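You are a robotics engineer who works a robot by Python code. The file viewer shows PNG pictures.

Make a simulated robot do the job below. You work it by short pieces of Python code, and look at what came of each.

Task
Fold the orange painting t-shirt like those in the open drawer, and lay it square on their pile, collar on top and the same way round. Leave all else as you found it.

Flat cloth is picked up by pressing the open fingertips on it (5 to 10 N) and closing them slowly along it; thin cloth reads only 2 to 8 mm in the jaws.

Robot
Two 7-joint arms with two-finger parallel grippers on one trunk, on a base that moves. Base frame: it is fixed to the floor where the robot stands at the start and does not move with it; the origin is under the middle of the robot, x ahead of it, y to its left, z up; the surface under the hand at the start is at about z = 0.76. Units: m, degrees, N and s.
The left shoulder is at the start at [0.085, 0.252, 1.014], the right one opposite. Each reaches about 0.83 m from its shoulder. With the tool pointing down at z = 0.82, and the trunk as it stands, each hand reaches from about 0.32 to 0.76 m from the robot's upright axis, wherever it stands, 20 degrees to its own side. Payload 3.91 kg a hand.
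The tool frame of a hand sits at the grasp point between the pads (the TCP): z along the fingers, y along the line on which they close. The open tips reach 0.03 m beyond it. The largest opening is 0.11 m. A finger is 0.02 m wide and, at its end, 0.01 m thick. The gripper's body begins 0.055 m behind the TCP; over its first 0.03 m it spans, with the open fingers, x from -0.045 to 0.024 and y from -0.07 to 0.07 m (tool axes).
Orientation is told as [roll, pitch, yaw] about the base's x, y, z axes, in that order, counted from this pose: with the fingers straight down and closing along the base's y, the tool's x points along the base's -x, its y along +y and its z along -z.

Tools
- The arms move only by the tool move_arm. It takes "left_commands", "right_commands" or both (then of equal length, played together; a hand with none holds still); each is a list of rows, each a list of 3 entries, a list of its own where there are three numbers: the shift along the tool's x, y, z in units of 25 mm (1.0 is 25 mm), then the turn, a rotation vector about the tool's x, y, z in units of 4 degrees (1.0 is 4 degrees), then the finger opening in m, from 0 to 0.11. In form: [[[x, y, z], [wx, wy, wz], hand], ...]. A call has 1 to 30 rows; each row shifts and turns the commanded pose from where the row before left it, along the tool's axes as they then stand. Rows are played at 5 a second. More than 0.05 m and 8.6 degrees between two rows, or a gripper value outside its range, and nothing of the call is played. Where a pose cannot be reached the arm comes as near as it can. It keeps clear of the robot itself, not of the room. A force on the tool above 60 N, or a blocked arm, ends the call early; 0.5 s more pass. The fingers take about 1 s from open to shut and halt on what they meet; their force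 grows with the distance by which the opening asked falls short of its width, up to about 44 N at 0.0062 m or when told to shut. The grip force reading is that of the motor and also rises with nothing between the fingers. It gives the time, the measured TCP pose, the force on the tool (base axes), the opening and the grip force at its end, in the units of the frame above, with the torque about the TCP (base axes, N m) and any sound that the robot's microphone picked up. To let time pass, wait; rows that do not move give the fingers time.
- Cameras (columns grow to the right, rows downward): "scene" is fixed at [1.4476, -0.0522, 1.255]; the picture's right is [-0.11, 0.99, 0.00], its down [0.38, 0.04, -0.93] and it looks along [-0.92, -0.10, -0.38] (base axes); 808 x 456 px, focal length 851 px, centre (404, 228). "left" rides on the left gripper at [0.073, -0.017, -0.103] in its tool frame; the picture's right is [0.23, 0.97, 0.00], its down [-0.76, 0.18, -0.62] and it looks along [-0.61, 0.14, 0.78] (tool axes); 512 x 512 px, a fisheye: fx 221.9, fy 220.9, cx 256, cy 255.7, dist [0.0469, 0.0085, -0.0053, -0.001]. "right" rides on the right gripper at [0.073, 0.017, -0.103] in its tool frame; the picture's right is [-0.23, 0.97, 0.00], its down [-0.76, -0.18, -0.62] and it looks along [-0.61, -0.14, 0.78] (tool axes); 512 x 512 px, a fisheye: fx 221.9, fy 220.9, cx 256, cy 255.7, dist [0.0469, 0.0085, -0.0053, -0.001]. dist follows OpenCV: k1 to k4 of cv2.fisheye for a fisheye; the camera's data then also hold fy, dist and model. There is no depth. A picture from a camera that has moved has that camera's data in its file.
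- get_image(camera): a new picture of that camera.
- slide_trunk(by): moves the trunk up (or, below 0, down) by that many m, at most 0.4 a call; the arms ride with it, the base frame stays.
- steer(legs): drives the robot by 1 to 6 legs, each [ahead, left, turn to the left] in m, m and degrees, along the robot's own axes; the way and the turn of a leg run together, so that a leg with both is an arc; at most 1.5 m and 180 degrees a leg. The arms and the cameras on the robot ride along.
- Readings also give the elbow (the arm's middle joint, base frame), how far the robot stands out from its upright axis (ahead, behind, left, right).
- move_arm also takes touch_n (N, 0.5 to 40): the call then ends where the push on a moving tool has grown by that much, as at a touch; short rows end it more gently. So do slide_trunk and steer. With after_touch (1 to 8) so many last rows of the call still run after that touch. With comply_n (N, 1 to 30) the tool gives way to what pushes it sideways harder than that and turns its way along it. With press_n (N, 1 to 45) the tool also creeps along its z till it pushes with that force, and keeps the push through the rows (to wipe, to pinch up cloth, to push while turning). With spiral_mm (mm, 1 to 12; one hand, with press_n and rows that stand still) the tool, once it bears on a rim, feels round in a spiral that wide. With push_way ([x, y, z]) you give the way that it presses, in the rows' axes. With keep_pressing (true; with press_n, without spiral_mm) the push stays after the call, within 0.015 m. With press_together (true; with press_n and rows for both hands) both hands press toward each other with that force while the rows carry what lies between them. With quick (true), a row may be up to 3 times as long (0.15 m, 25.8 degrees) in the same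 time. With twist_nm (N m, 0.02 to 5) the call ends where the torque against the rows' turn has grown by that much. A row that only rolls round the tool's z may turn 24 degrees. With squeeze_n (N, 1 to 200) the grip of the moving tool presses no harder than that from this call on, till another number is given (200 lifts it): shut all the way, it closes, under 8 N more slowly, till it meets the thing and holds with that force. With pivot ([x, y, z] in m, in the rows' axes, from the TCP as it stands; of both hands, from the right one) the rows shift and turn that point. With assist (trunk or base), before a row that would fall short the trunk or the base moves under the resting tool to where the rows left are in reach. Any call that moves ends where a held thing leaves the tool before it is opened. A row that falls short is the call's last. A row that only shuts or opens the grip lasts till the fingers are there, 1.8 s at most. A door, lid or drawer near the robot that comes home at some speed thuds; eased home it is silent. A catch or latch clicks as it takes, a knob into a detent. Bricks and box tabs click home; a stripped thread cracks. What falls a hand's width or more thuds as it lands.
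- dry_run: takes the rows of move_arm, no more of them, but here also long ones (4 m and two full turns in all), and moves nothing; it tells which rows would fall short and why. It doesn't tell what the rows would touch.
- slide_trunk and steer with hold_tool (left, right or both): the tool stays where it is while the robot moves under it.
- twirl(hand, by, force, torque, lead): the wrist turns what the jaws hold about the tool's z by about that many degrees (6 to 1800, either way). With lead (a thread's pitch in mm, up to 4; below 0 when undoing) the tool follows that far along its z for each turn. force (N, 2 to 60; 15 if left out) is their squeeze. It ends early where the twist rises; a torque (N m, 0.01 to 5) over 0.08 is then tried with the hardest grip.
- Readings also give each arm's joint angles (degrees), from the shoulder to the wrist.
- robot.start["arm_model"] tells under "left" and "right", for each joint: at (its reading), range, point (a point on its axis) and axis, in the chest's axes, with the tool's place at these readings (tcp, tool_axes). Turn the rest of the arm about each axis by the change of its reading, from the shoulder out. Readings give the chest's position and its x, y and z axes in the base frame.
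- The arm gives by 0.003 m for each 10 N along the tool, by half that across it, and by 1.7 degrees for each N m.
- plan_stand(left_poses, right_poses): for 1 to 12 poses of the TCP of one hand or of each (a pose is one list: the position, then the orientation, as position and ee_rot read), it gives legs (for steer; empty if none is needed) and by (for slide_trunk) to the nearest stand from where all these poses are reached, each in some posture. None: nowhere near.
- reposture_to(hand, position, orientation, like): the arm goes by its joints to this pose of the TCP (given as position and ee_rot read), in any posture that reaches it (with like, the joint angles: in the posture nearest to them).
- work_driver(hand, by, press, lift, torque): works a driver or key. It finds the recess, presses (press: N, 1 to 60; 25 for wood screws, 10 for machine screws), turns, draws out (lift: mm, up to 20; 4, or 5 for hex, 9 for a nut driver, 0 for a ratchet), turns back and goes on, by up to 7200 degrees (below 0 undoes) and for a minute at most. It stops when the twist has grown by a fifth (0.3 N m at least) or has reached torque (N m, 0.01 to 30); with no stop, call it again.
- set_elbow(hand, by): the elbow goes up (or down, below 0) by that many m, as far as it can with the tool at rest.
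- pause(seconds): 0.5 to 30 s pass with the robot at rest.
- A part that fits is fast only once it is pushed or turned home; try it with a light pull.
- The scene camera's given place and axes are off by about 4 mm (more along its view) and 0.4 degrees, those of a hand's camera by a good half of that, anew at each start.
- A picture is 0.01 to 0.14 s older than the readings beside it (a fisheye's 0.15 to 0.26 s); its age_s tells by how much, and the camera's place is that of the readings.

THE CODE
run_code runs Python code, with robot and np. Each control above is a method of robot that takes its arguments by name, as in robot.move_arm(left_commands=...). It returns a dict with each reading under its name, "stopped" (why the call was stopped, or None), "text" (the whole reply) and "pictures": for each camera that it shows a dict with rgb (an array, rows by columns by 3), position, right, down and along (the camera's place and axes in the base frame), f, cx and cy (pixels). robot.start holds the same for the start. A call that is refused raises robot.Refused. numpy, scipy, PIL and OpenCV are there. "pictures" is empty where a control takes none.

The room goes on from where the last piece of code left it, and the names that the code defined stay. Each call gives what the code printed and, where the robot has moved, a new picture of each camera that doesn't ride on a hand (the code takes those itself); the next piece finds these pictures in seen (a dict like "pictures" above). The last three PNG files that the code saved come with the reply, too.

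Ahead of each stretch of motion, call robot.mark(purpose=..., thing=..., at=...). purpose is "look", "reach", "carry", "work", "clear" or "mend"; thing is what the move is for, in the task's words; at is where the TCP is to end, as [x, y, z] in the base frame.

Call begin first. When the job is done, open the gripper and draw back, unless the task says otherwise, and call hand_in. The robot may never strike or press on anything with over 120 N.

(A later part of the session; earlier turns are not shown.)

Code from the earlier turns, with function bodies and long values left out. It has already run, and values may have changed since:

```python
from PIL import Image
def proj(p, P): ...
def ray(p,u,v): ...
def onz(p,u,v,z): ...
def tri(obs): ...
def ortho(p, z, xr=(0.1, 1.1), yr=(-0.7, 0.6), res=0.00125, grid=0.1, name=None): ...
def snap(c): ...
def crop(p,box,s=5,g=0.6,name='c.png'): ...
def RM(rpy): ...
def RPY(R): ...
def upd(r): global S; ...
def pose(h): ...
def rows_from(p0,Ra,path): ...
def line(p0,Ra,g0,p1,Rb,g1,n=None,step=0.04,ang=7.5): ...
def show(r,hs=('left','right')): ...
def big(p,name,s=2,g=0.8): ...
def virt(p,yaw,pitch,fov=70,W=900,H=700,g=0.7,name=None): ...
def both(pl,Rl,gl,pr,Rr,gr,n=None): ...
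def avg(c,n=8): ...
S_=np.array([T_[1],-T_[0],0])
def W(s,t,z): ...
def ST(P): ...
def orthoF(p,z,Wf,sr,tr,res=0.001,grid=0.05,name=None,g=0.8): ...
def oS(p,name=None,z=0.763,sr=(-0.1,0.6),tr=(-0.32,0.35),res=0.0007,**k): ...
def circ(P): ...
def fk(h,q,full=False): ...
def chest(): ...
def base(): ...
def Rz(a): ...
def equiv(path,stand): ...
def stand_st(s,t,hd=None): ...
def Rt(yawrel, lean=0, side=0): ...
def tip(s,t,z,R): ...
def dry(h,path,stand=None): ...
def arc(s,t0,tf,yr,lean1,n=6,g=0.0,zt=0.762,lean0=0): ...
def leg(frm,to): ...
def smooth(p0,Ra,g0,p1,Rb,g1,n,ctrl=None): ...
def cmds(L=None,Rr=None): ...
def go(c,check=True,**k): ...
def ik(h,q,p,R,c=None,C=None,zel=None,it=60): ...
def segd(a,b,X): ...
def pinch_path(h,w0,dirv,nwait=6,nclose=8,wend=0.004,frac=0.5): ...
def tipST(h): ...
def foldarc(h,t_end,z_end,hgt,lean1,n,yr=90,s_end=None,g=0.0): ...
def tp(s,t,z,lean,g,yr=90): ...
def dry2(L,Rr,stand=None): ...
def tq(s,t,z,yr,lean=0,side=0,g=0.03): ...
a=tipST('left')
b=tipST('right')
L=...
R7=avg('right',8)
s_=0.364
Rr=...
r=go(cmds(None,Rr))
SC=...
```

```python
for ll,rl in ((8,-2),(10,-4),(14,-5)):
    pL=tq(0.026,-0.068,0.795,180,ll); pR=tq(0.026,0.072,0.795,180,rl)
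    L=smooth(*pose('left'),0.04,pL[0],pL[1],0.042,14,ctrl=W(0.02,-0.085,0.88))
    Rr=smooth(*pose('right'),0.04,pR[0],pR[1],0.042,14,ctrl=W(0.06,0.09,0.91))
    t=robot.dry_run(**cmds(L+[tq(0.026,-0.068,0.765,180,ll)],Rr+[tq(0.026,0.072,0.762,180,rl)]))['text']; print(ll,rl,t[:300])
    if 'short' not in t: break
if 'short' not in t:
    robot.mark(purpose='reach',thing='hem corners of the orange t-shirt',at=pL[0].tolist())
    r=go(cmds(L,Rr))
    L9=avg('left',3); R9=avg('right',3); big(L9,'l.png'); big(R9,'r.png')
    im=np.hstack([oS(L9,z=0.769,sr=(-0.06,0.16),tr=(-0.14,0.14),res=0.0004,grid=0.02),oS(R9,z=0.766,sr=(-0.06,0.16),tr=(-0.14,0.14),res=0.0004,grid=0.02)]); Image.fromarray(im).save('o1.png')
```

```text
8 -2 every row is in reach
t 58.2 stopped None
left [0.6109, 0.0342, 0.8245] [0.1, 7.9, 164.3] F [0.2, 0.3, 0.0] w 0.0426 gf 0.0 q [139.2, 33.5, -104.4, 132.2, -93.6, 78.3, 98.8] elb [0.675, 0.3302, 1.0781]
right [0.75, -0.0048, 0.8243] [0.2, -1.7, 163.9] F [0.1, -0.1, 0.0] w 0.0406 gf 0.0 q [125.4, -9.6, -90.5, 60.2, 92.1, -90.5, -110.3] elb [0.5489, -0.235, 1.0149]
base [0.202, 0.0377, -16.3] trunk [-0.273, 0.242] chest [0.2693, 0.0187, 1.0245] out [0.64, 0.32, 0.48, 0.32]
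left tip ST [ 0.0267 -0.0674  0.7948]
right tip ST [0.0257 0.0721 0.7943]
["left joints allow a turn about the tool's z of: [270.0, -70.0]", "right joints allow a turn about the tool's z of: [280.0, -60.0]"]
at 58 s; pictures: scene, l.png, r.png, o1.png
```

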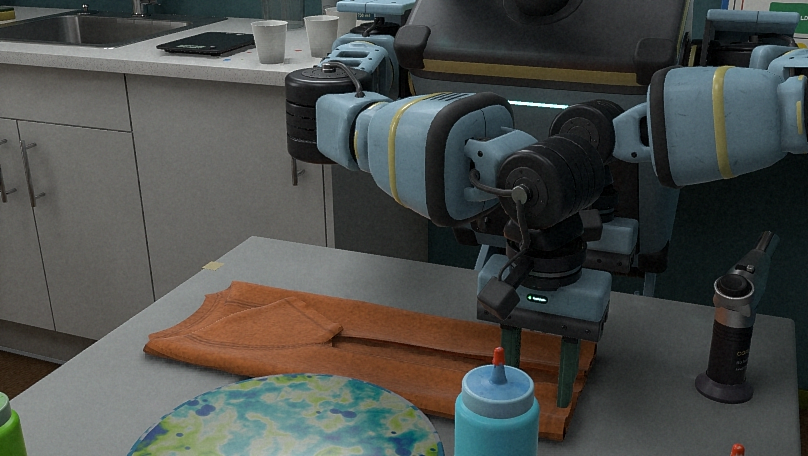

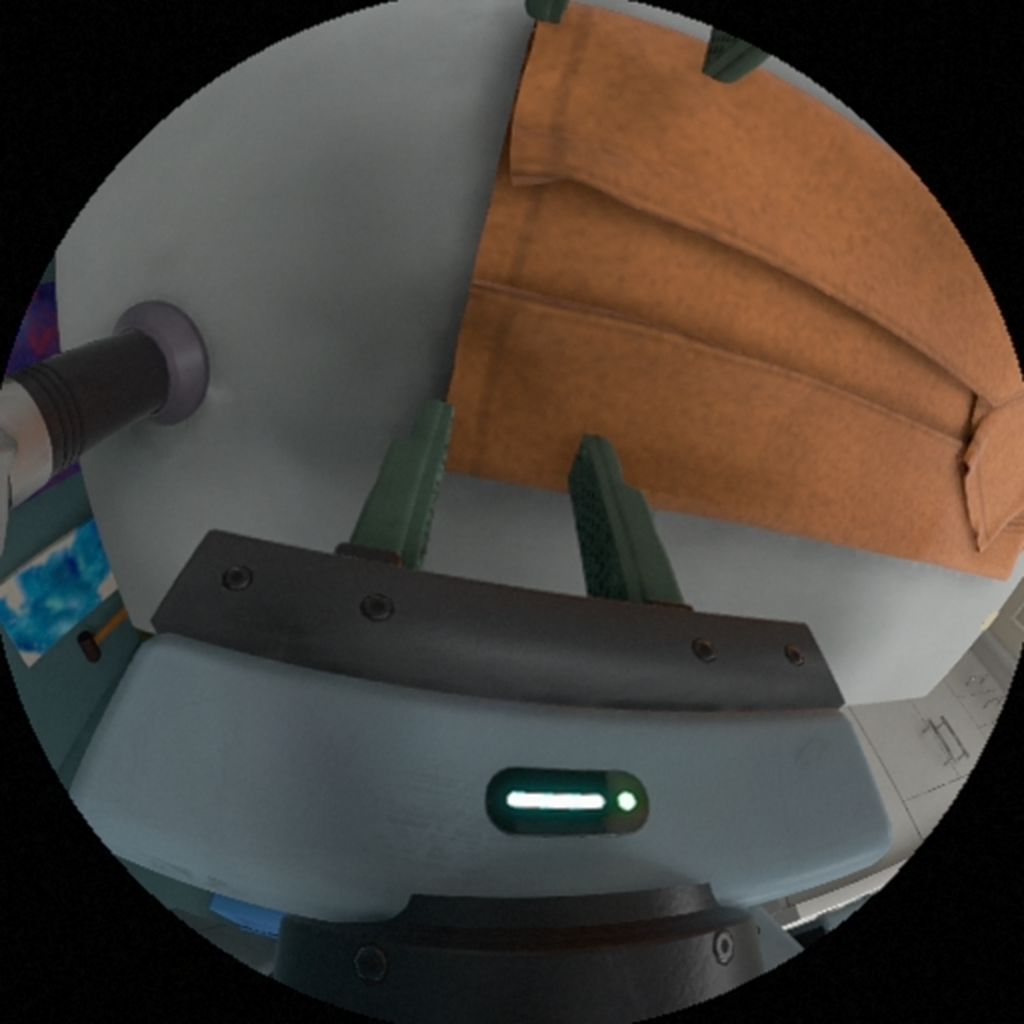

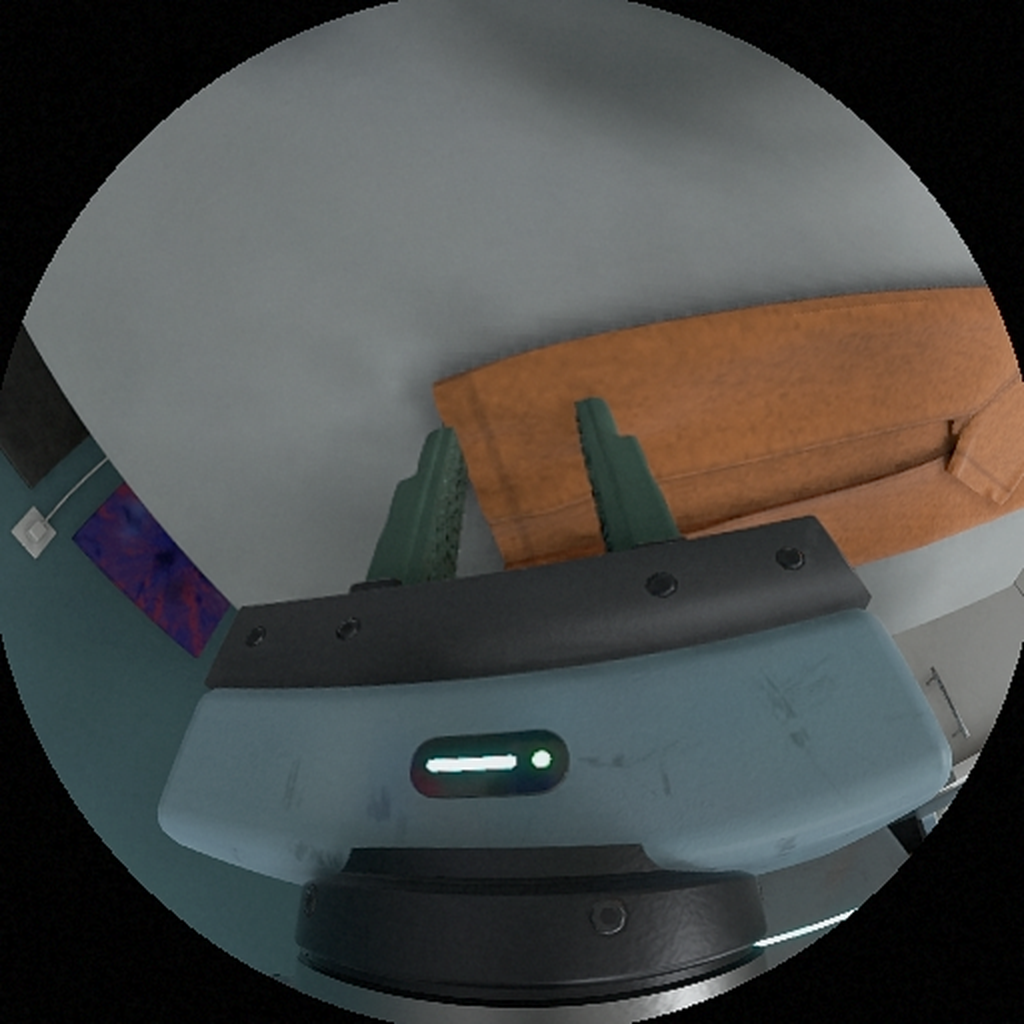

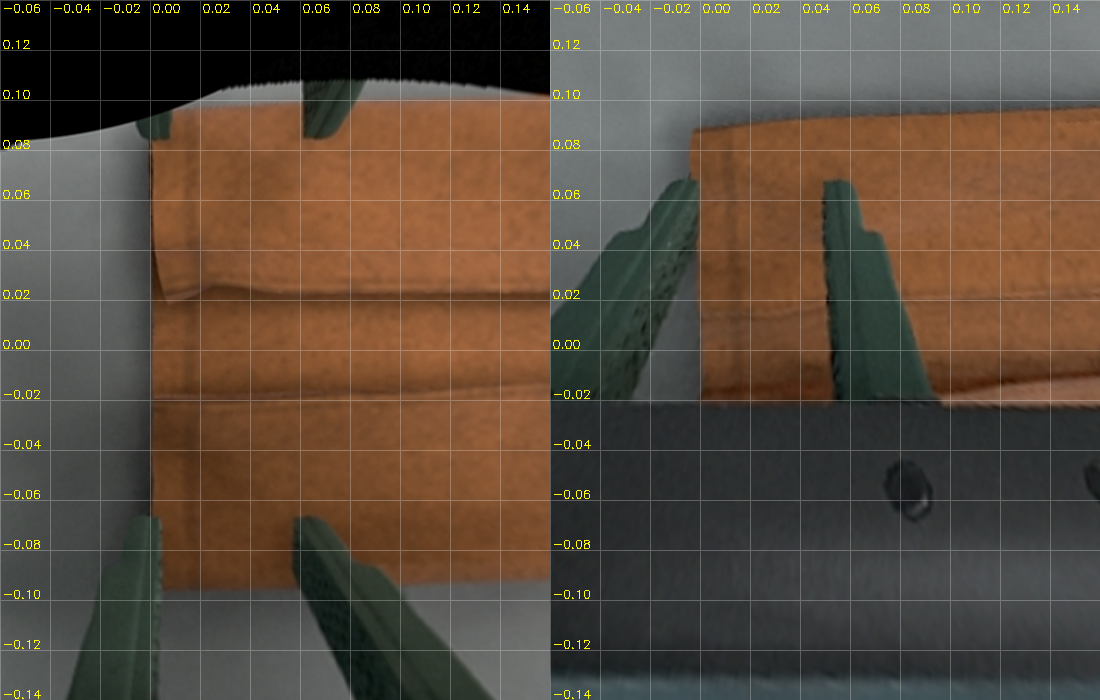

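```python
L=[tq(0.031,-0.069,0.783,180,8,g=0.042),tq(0.032,-0.069,0.771,180,8,g=0.042)]
Rr=[tq(0.027,0.068,0.782,180,-2,g=0.042),tq(0.028,0.067,0.768,180,-2,g=0.042)]
robot.mark(purpose='work',thing='pinch the hem of the orange t-shirt',at=W(0.048,-0.073,0.795).tolist())
r=go(cmds(L,Rr))
if r:
    c=cmds(pinch_path('left',0.042,S_,nwait=5,nclose=8,wend=0.008),pinch_path('right',0.042,S_,nwait=5,nclose=8,wend=0.008))
    r=go(c,check=False,press_n=8)
    L5=avg('left',3); R5=avg('right',3); SC=avg('scene',3)
    crop(L5,(130,20,420,310),4,0.7,'l.png'); crop(R5,(130,110,380,310),4,0.8,'r.png'); crop(SC,(470,300,640,456),6,0.7,'c1.png')
```

```text
t 59.2 stopped None
left [0.6067, 0.03, 0.801] [-0.1, 8.4, 163.6] F [0.1, 0.2, 0.2] w 0.0396 gf 0.1 q [136.3, 31.9, -106.3, 132.2, -98.2, 77.4, 100.6] elb [0.6789, 0.32, 1.0632]
right [0.744, -0.0057, 0.7976] [-0.2, -2.0, 164.0] F [0.0, 0.1, 0.2] w 0.0406 gf 0.1 q [122.7, -8.6, -91.4, 62.4, 90.3, -88.5, -109.2] elb [0.549, -0.242, 0.9988]
base [0.202, 0.0377, -16.3] trunk [-0.273, 0.242] chest [0.2693, 0.0188, 1.0245] out [0.64, 0.32, 0.47, 0.31]
left tip ST [ 0.0318 -0.07    0.7713]
right tip ST [0.028  0.0664 0.7676]
["left joints allow a turn about the tool's z of: [270.0, -70.0]", "right joints allow a turn about the tool's z of: [280.0, -60.0]"]
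t 62.8 stopped None
left [0.6037, 0.014, 0.7963] [-0.1, 8.3, 163.5] F [0.9, 0.8, 7.0] w 0.0038 gf 44.2 q [135.0, 28.7, -105.7, 130.1, -98.5, 77.7, 101.8] elb [0.6829, 0.302, 1.058]
right [0.7395, -0.0213, 0.7908] [-0.5, -1.8, 164.3] F [-0.7, 1.6, 8.1] w 0.0046 gf 43.5 q [121.7, -5.3, -91.3, 66.3, 89.3, -87.8, -108.8] elb [0.5471, -0.261, 0.9929]
base [0.202, 0.0377, -16.3] trunk [-0.273, 0.242] chest [0.2683, 0.0192, 1.0246] out [0.64, 0.32, 0.45, 0.31]
left tip ST [ 0.0481 -0.0685  0.7666]
right tip ST [0.0441 0.0665 0.7608]
['left_mean force: [0.36, 1.39, 8.05]', 'right_mean force: [-0.62, 1.49, 7.59]', "left joints allow a turn about the tool's z of: [270.0, -70.0]", "right joints allow a turn about the tool's z of: [280.0, -60.0]"]
at 63 s; pictures: scene, l.png, r.png, c1.png
```

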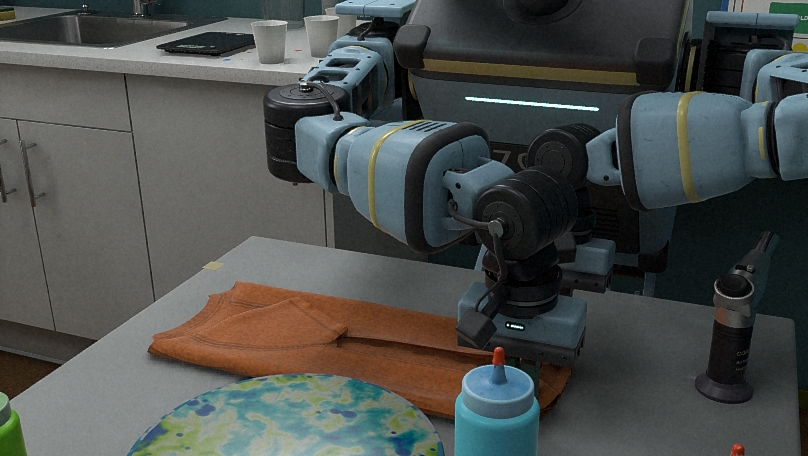

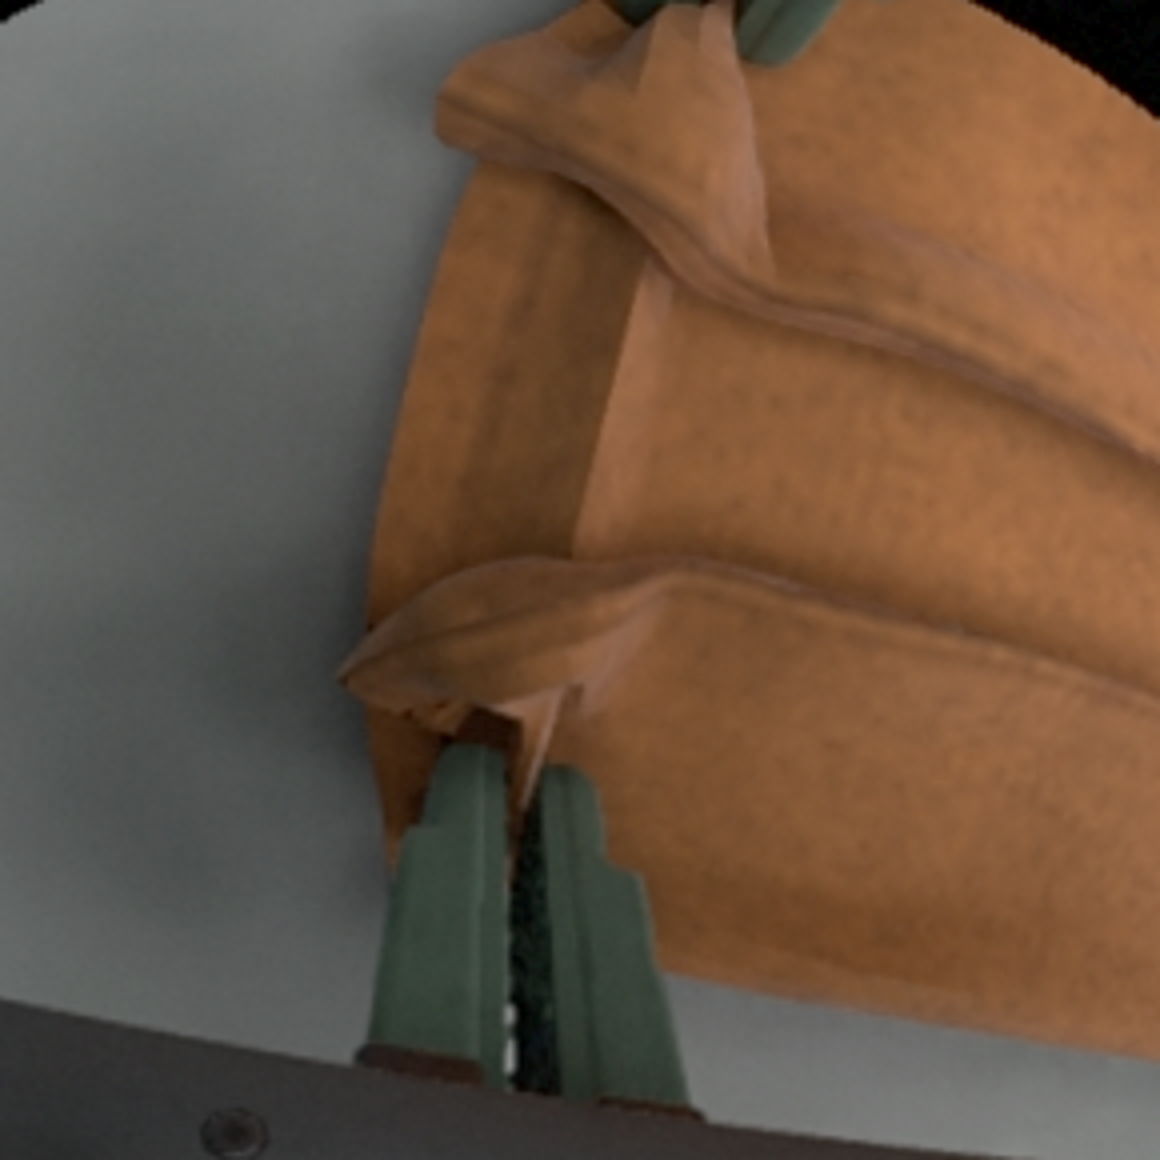

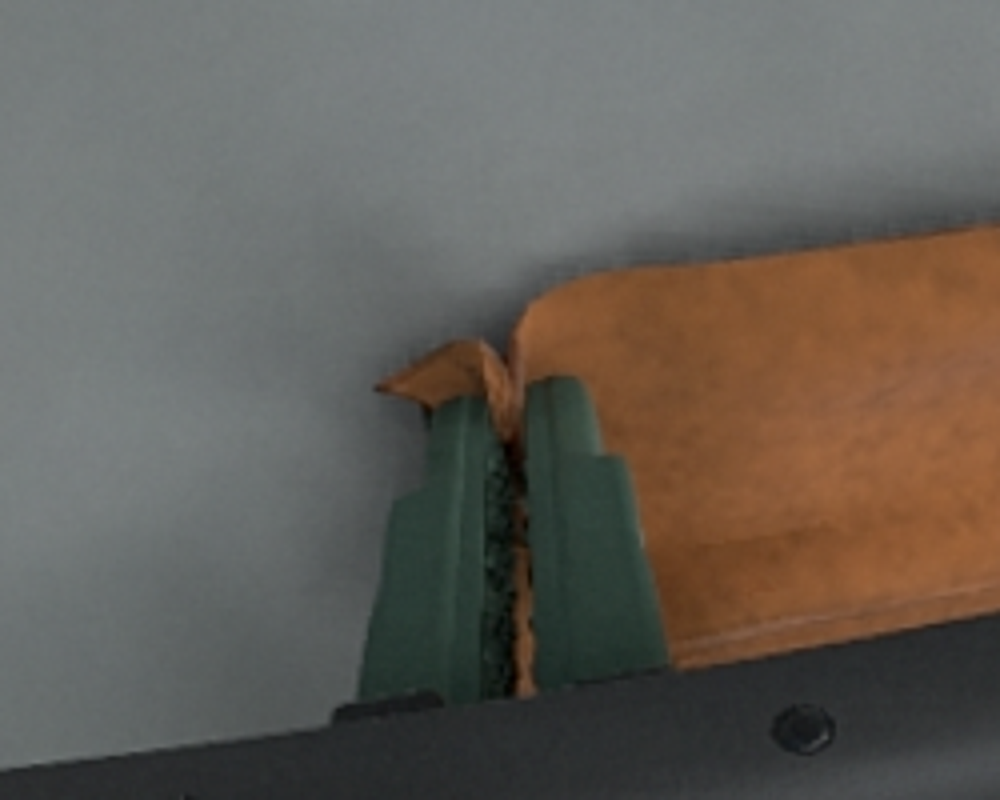

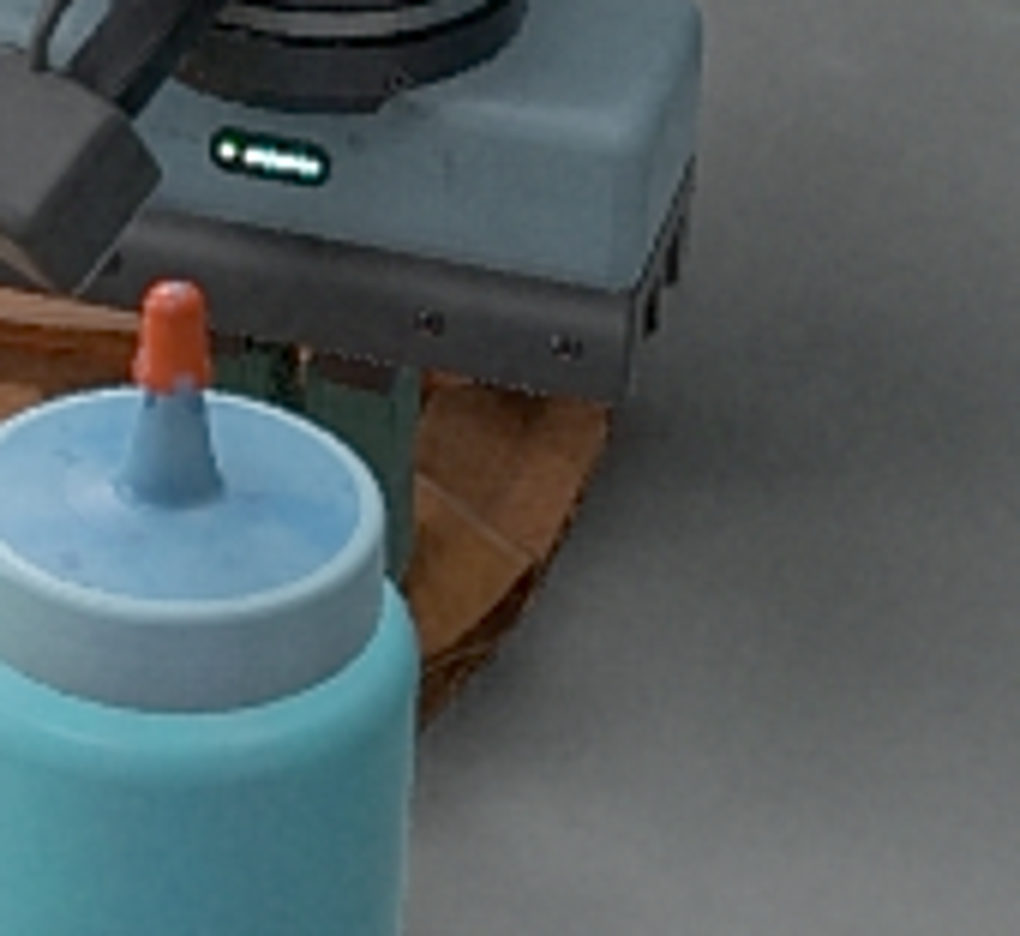

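```python
a=tipST('left'); b=tipST('right')
def ph1(a,ln):
    out=[]
    for u in np.arange(1,11)/10:
        s=a[0]+0.080*(0.35*u+0.65*u*u); z=a[2]+0.138*(1.15*u-0.15*u*u)
        out.append(tq(s,a[1],z,180,ln,-12*u,g=0))
    return out
L=ph1(a,8); Rr=ph1(b,-2)
print([round(float(np.hypot(ST(p+0.03*R[:,2])[0]-0.228,ST(p+0.03*R[:,2])[2]-a[2])),3) for p,R,g in L])
# test the landing from the stand after the sidestep
print(dry2([tq(0.34,-0.0685,0.905,180,8,-12),tq(0.41,-0.0685,0.785,180,8,-32),tq(0.44,-0.0685,0.80,180,8,0),tq(0.44,-0.0685,0.765,180,8,0)],[tq(0.34,0.0665,0.90,180,-2,-12),tq(0.41,0.0665,0.78,180,-2,-32),tq(0.44,0.0665,0.8,180,-2,0),tq(0.44,0.0665,0.765,180,-2,0)],stand_st(0.35,-0.465)))
robot.mark(purpose='work',thing='fold the hem of the orange t-shirt up to the shoulders',at=L[-1][0].tolist())
r=go(cmds(L,Rr))
if r:
    L6=avg('left',2); R6=avg('right',2); big(L6,'l.png'); big(R6,'r.png')
```

```text
[0.177, 0.175, 0.173, 0.171, 0.17, 0.169, 0.168, 0.168, 0.169, 0.17]
left hand would fall short: row 2 (row 2: the arm would meet the robot's body; short by 0.037 m and 5.0 degrees; another posture of the arm reaches the last pose; with assist the robot looks for a place from which the rows are in reach)
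t 65.3 stopped None
left [0.5798, -0.0693, 0.9309] [-11.8, 7.8, 164.2] F [0.7, 0.5, -0.6] w 0.0038 gf 44.4 q [148.7, 7.9, -93.4, 110.0, -73.2, 95.2, 101.1] elb [0.654, 0.1871, 1.1461]
right [0.7165, -0.1038, 0.9246] [-11.3, -2.4, 163.7] F [-0.3, -0.2, -0.5] w 0.0042 gf 44.5 q [128.7, 14.0, -78.2, 84.4, 98.2, -93.0, -107.8] elb [0.5169, -0.369, 1.041]
base [0.202, 0.0377, -16.3] trunk [-0.273, 0.242] chest [0.2696, 0.019, 1.0248] out [0.64, 0.32, 0.33, 0.38]
left tip ST [ 0.1286 -0.0687  0.9018]
right tip ST [0.1241 0.067  0.8952]
["left joints allow a turn about the tool's z of: [270.0, -70.0]", "right joints allow a turn about the tool's z of: [300.0, -60.0]"]
at 65 s; pictures: scene, l.png, r.png
```

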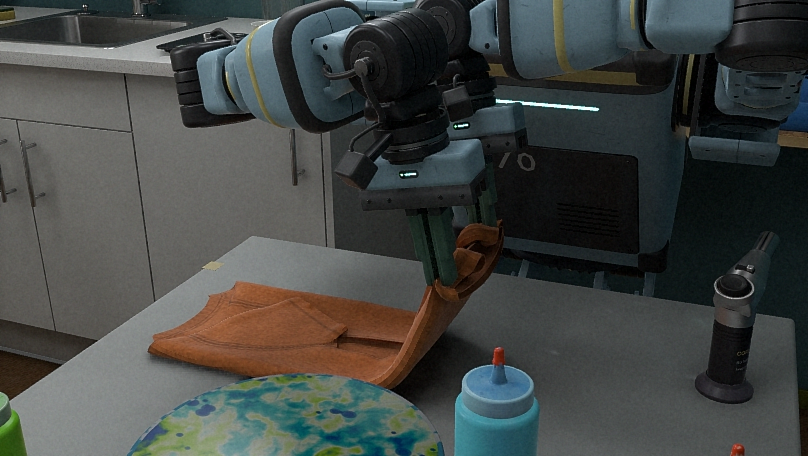

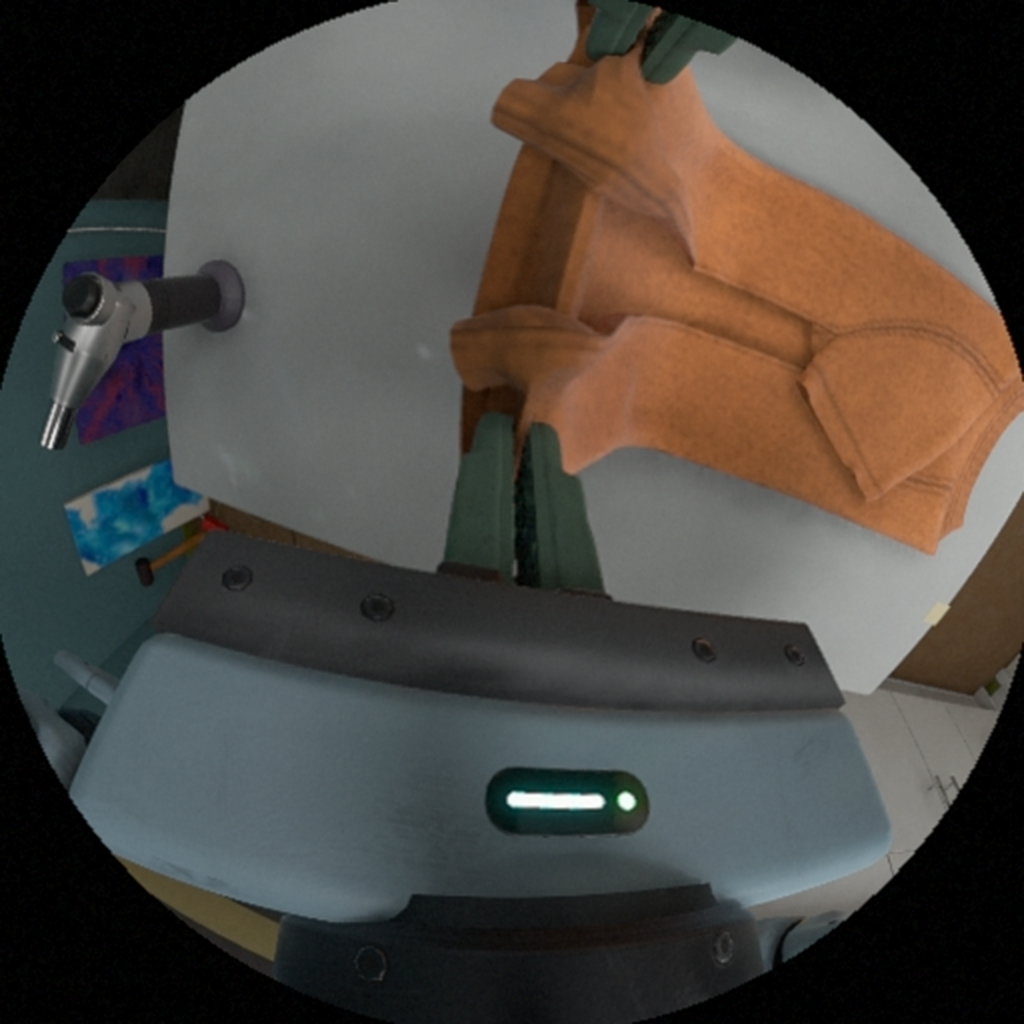

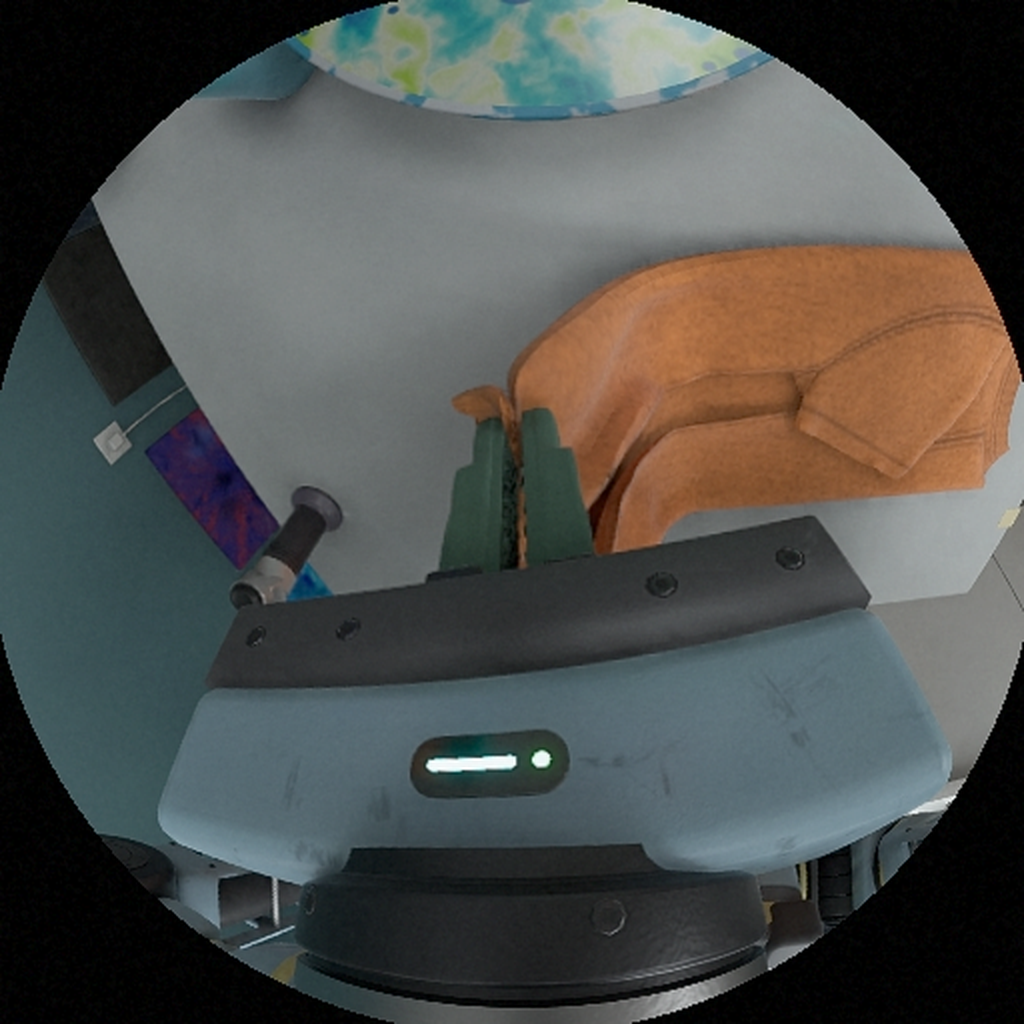

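```python
for ds in (0.215,0.225):
  for sd in (-12,-18,-24):
    for ll,rl in ((8,-2),(3,-6),(14,0)):
        print(ds,sd,ll,rl,dry2([tq(0.128+ds,-0.0685,0.902,180,8,-12),tq(0.395,-0.0685,0.84,180,(8+ll)/2,(sd-12)/2),tq(0.415,-0.0685,0.785,180,ll,sd)],[tq(0.124+ds,0.0665,0.895,180,-2,-12),tq(0.392,0.0665,0.835,180,(rl-2)/2,(sd-12)/2),tq(0.412,0.0665,0.78,180,rl,sd)],stand_st(0.137+ds,-0.466))[:130])
```

```text
0.215 -12 8 -2 every row is in reach
0.215 -12 3 -6 every row is in reach
0.215 -12 14 0 every row is in reach
0.215 -18 8 -2 every row is in reach
0.215 -18 3 -6 every row is in reach
0.215 -18 14 0 every row is in reach
0.215 -24 8 -2 every row is in reach
0.215 -24 3 -6 every row is in reach
0.215 -24 14 0 every row is in reach
0.225 -12 8 -2 every row is in reach
0.225 -12 3 -6 every row is in reach
0.225 -12 14 0 every row is in reach
0.225 -18 8 -2 every row is in reach
0.225 -18 3 -6 every row is in reach
0.225 -18 14 0 every row is in reach
0.225 -24 8 -2 every row is in reach
0.225 -24 3 -6 every row is in reach
0.225 -24 14 0 every row is in reach
at 66 s; pictures: scene
```

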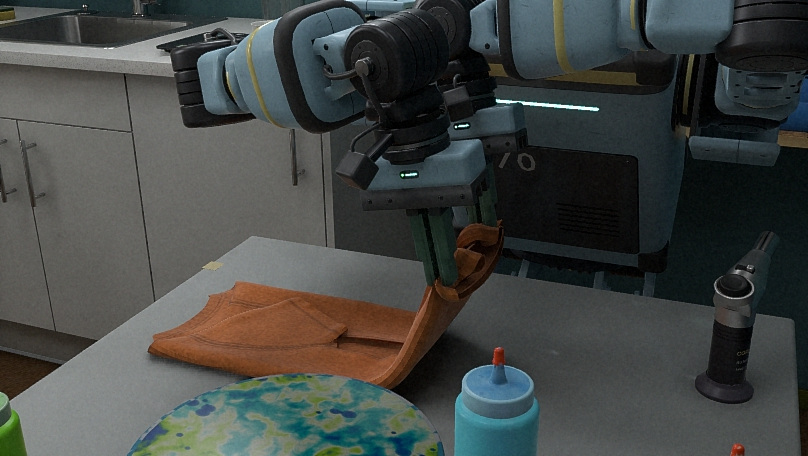

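```python
b0=base(); to=(b0[0]+0.208*S_[0],b0[1]+0.208*S_[1],b0[2])
robot.mark(purpose='work',thing='fold the hem of the orange t-shirt up to the shoulders',at=W(0.42,-0.072,0.81).tolist())
r=upd(robot.steer(legs=[leg(b0,to)])); show(r)
a=tipST('left'); b=tipST('right'); print(a,b)
SC=avg('scene',2); Image.fromarray(SC['rgb']).save('c1.png')
def ph3(a,ln,s1,t1,z1):
    out=[]
    for u in np.arange(1,9)/8:
        s=a[0]+(s1-a[0])*(1.6*u-0.6*u*u); z=a[2]+(z1-a[2])*(0.85*u+0.15*u*u)
        out.append(tq(s,a[1]+(t1-a[1])*u,z,180,ln,-12-12*u,g=0))
    return out
if not r['stopped']:
    L=ph3(a,8,0.405,-0.064,0.792); Rr=ph3(b,-2,0.400,0.071,0.787)
    r=go(cmds(L,Rr))
    if r:
        L6=avg('left',2); R6=avg('right',2); big(L6,'l.png'); big(R6,'r.png')
```

```text
t 68.3 stopped None
left [0.5222, -0.2678, 0.9307] [-11.8, 7.8, 164.0] F [0.5, 0.6, -0.4] w 0.0038 gf 43.9 q [148.7, 8.0, -93.5, 110.1, -73.3, 95.2, 101.1] elb [0.5971, -0.012, 1.1461]
right [0.6582, -0.3026, 0.9243] [-11.2, -2.4, 163.6] F [0.0, -0.4, -0.9] w 0.0043 gf 43.9 q [128.7, 13.9, -78.2, 84.4, 98.2, -93.0, -107.8] elb [0.458, -0.568, 1.04]
base [0.1461, -0.156, -16.3] trunk [-0.273, 0.241] chest [0.2119, -0.1788, 1.0247] out [0.64, 0.32, 0.33, 0.37]
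[ 0.33528745 -0.06900424  0.90160568] [0.3313162  0.06613574 0.89489716]
t 70.9 stopped None
left [0.506, -0.3425, 0.819] [-24.0, 8.1, 163.9] F [0.8, -0.1, 0.4] w 0.0038 gf 43.7 q [130.3, -12.3, -98.3, 89.8, -87.3, 105.7, 103.1] elb [0.5761, -0.1271, 1.0379]
right [0.6417, -0.3771, 0.8137] [-24.1, -1.9, 163.7] F [0.2, -0.4, -1.0] w 0.0041 gf 44.7 q [112.9, 32.3, -78.0, 96.8, 93.1, -75.9, -117.6] elb [0.394, -0.6551, 0.9571]
base [0.146, -0.1564, -16.3] trunk [-0.273, 0.241] chest [0.2118, -0.1795, 1.0246] out [0.64, 0.32, 0.32, 0.48]
left tip ST [ 0.4055 -0.064   0.7919]
right tip ST [0.4011 0.0713 0.7863]
["left joints allow a turn about the tool's z of: [270.0, -60.0]", "right joints allow a turn about the tool's z of: [290.0, -50.0]"]
at 71 s; pictures: scene, c1.png, l.png, r.png
```

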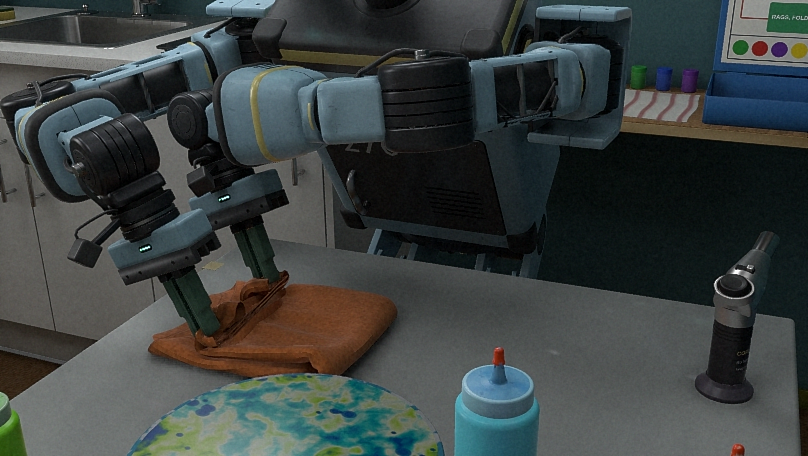

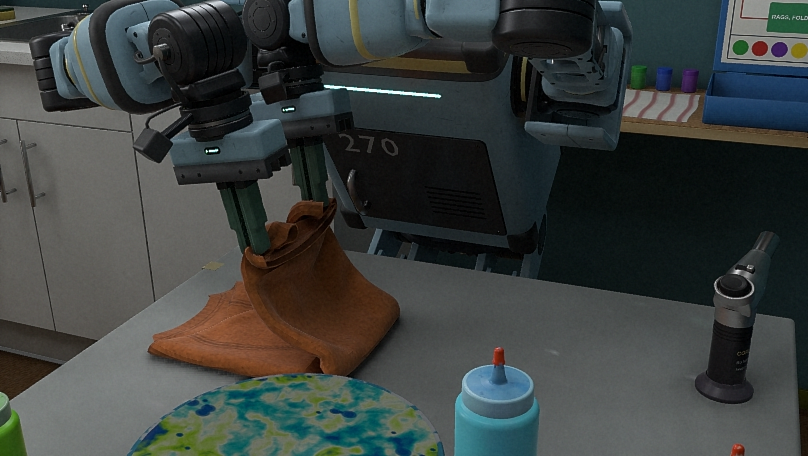

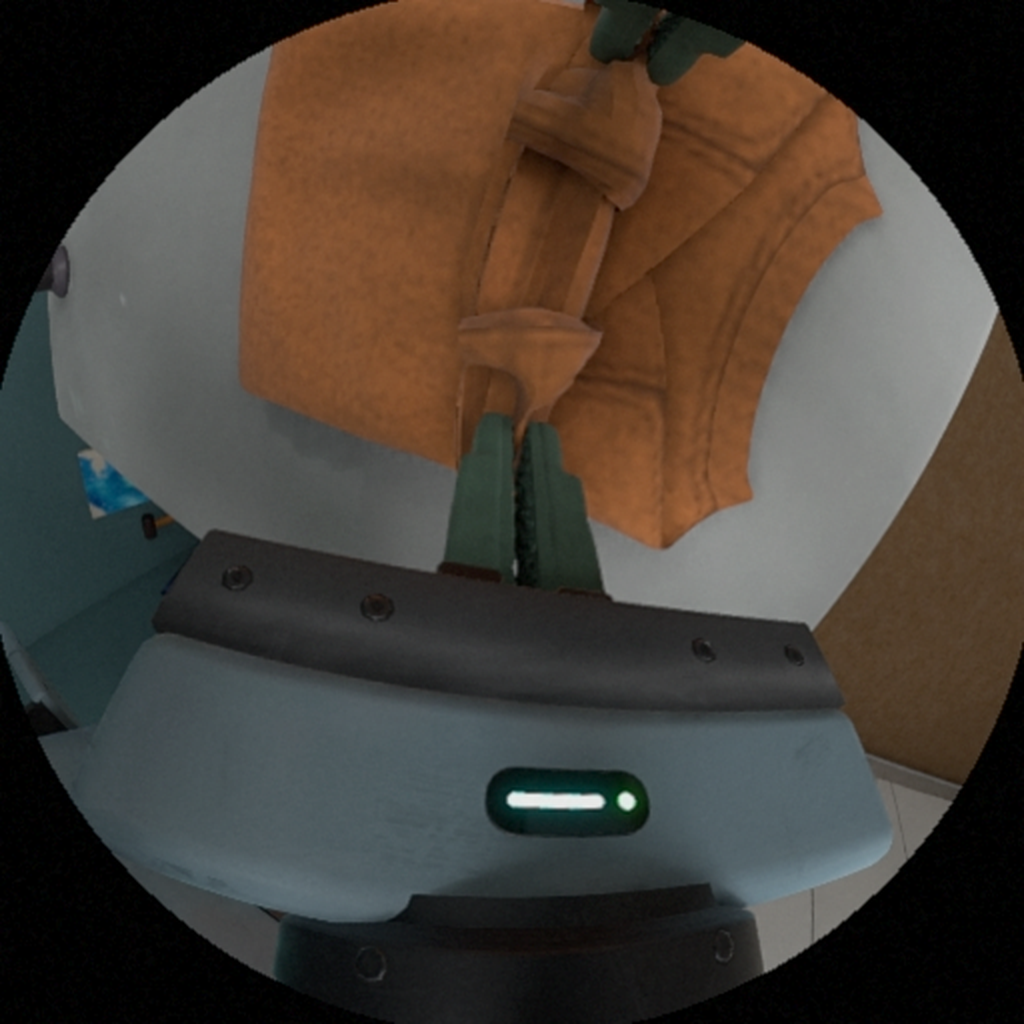

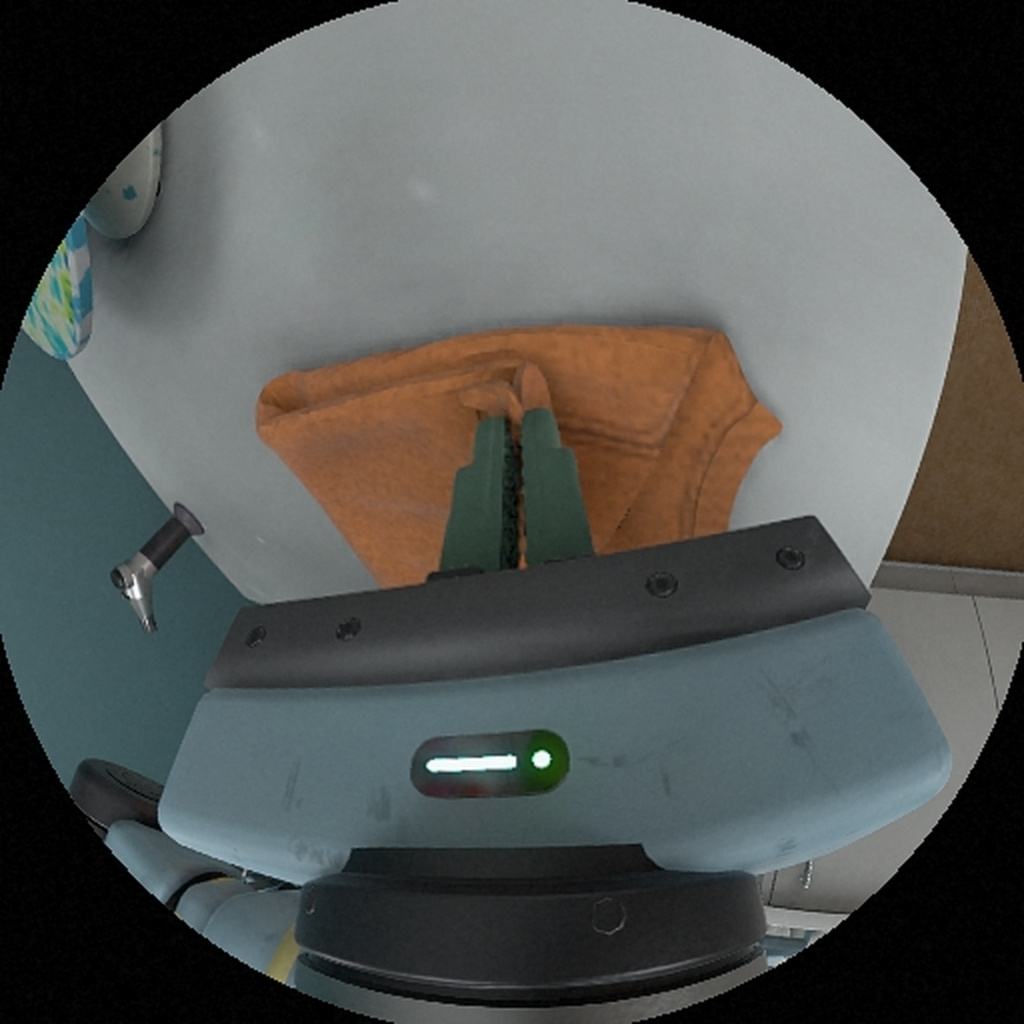

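```python
SC=avg('scene',4); crop(SC,(135,255,410,390),5,0.7,'c1.png')
im=np.hstack([oS(L6,z=0.770,sr=(0.18,0.52),tr=(-0.14,0.14),res=0.0006,grid=0.02),oS(R6,z=0.765,sr=(0.18,0.52),tr=(-0.14,0.14),res=0.0006,grid=0.02)]); Image.fromarray(im).save('o1.png')
for nm,o in {'foldN':[(SC,396,305),(L6,122,192)],'foldF':[(SC,338,374),(R6,130,213)],'shF':[(SC,148,350),(R6,361,166)],'shN':[(SC,236,282),(L6,333,274)]}.items():
    X,e=tri(o); print(nm,ST(X).round(3),e)
```

```text
foldN [ 0.24  -0.099  0.774] [0.0001 0.0001]
foldF [0.233 0.075 0.777] [0.0009 0.0009]
shF [0.466 0.095 0.763] [0.0037 0.0037]
shN [ 0.471 -0.093  0.764] [0.0037 0.0037]
at 71 s; pictures: c1.png, o1.png
```

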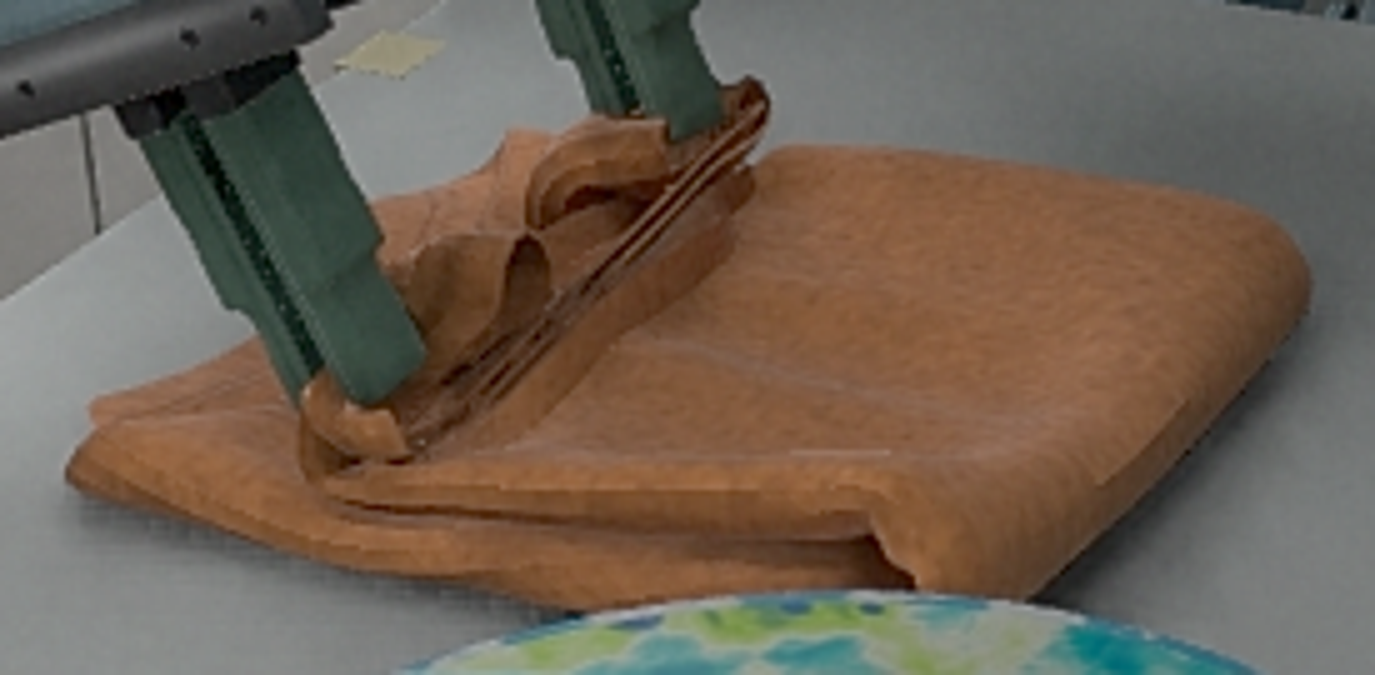

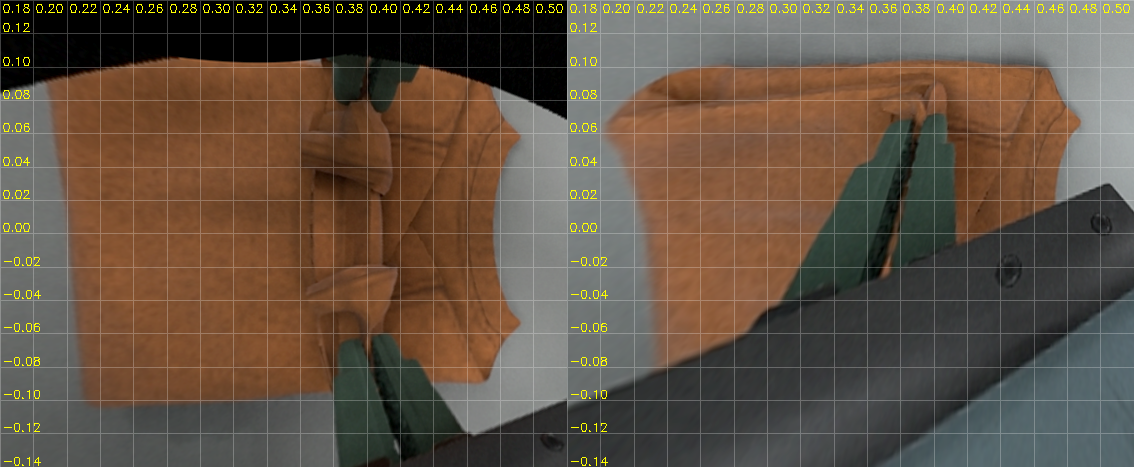

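```python
def rel(s0,t0,z0,ln):
    return [tq(s0-0.008,t0,z0+0.003,180,ln,-24,0),tq(s0,t0,z0,180,ln,-24,0),tq(s0+0.004,t0,z0+0.001,180,ln,-22,0.016),tq(s0+0.012,t0,z0+0.002,180,ln,-18,0.028),
            tq(s0+0.024,t0,z0+0.002,180,ln,-13,0.036),tq(s0+0.038,t0,z0+0.002,180,ln,-8,0.04),tq(s0+0.052,t0,z0+0.004,180,ln,-4,0.04),tq(s0+0.062,t0,z0+0.013,180,ln,-1,0.04),
            tq(s0+0.060,t0,z0+0.028,180,ln,1,0.046),tq(s0+0.048,t0,z0+0.040,180,ln,2,0.052)]
L=rel(0.417,-0.063,0.789,8); Rr=rel(0.420,0.073,0.784,-2)
robot.mark(purpose='clear',thing='hem of the orange t-shirt',at=L[-1][0].tolist())
r=go(cmds(L,Rr))
if r:
    L7=avg('left',3); R7=avg('right',3); SC=avg('scene',4); big(L7,'l.png'); crop(SC,(125,255,410,390),5,0.7,'c1.png')
    im=np.hstack([oS(L7,z=0.772,sr=(0.18,0.56),tr=(-0.14,0.14),res=0.0006,grid=0.02),oS(R7,z=0.768,sr=(0.18,0.56),tr=(-0.14,0.14),res=0.0006,grid=0.02)]); Image.fromarray(im).save('o1.png')
```

```text
t 73.8 stopped None
left [0.4937, -0.3874, 0.859] [2.0, 7.9, 163.9] F [-0.1, -0.1, -0.3] w 0.0523 gf 0.1 q [130.3, -5.2, -88.6, 97.9, -92.9, 90.2, 103.2] elb [0.5959, -0.092, 1.043]
right [0.6289, -0.4286, 0.8542] [2.1, -2.1, 163.9] F [-0.1, -0.2, -0.6] w 0.0518 gf 0.0 q [124.4, 27.9, -83.7, 93.8, 90.9, -98.8, -114.4] elb [0.4163, -0.6369, 1.0118]
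base [0.1461, -0.1563, -16.3] trunk [-0.273, 0.241] chest [0.2119, -0.1794, 1.024] out [0.64, 0.32, 0.31, 0.45]
left tip ST [ 0.4653 -0.0631  0.8293]
right tip ST [0.4674 0.073  0.8242]
["left joints allow a turn about the tool's z of: [270.0, -70.0]", "right joints allow a turn about the tool's z of: [280.0, -50.0]"]
at 74 s; pictures: scene, l.png, c1.png, o1.png
```

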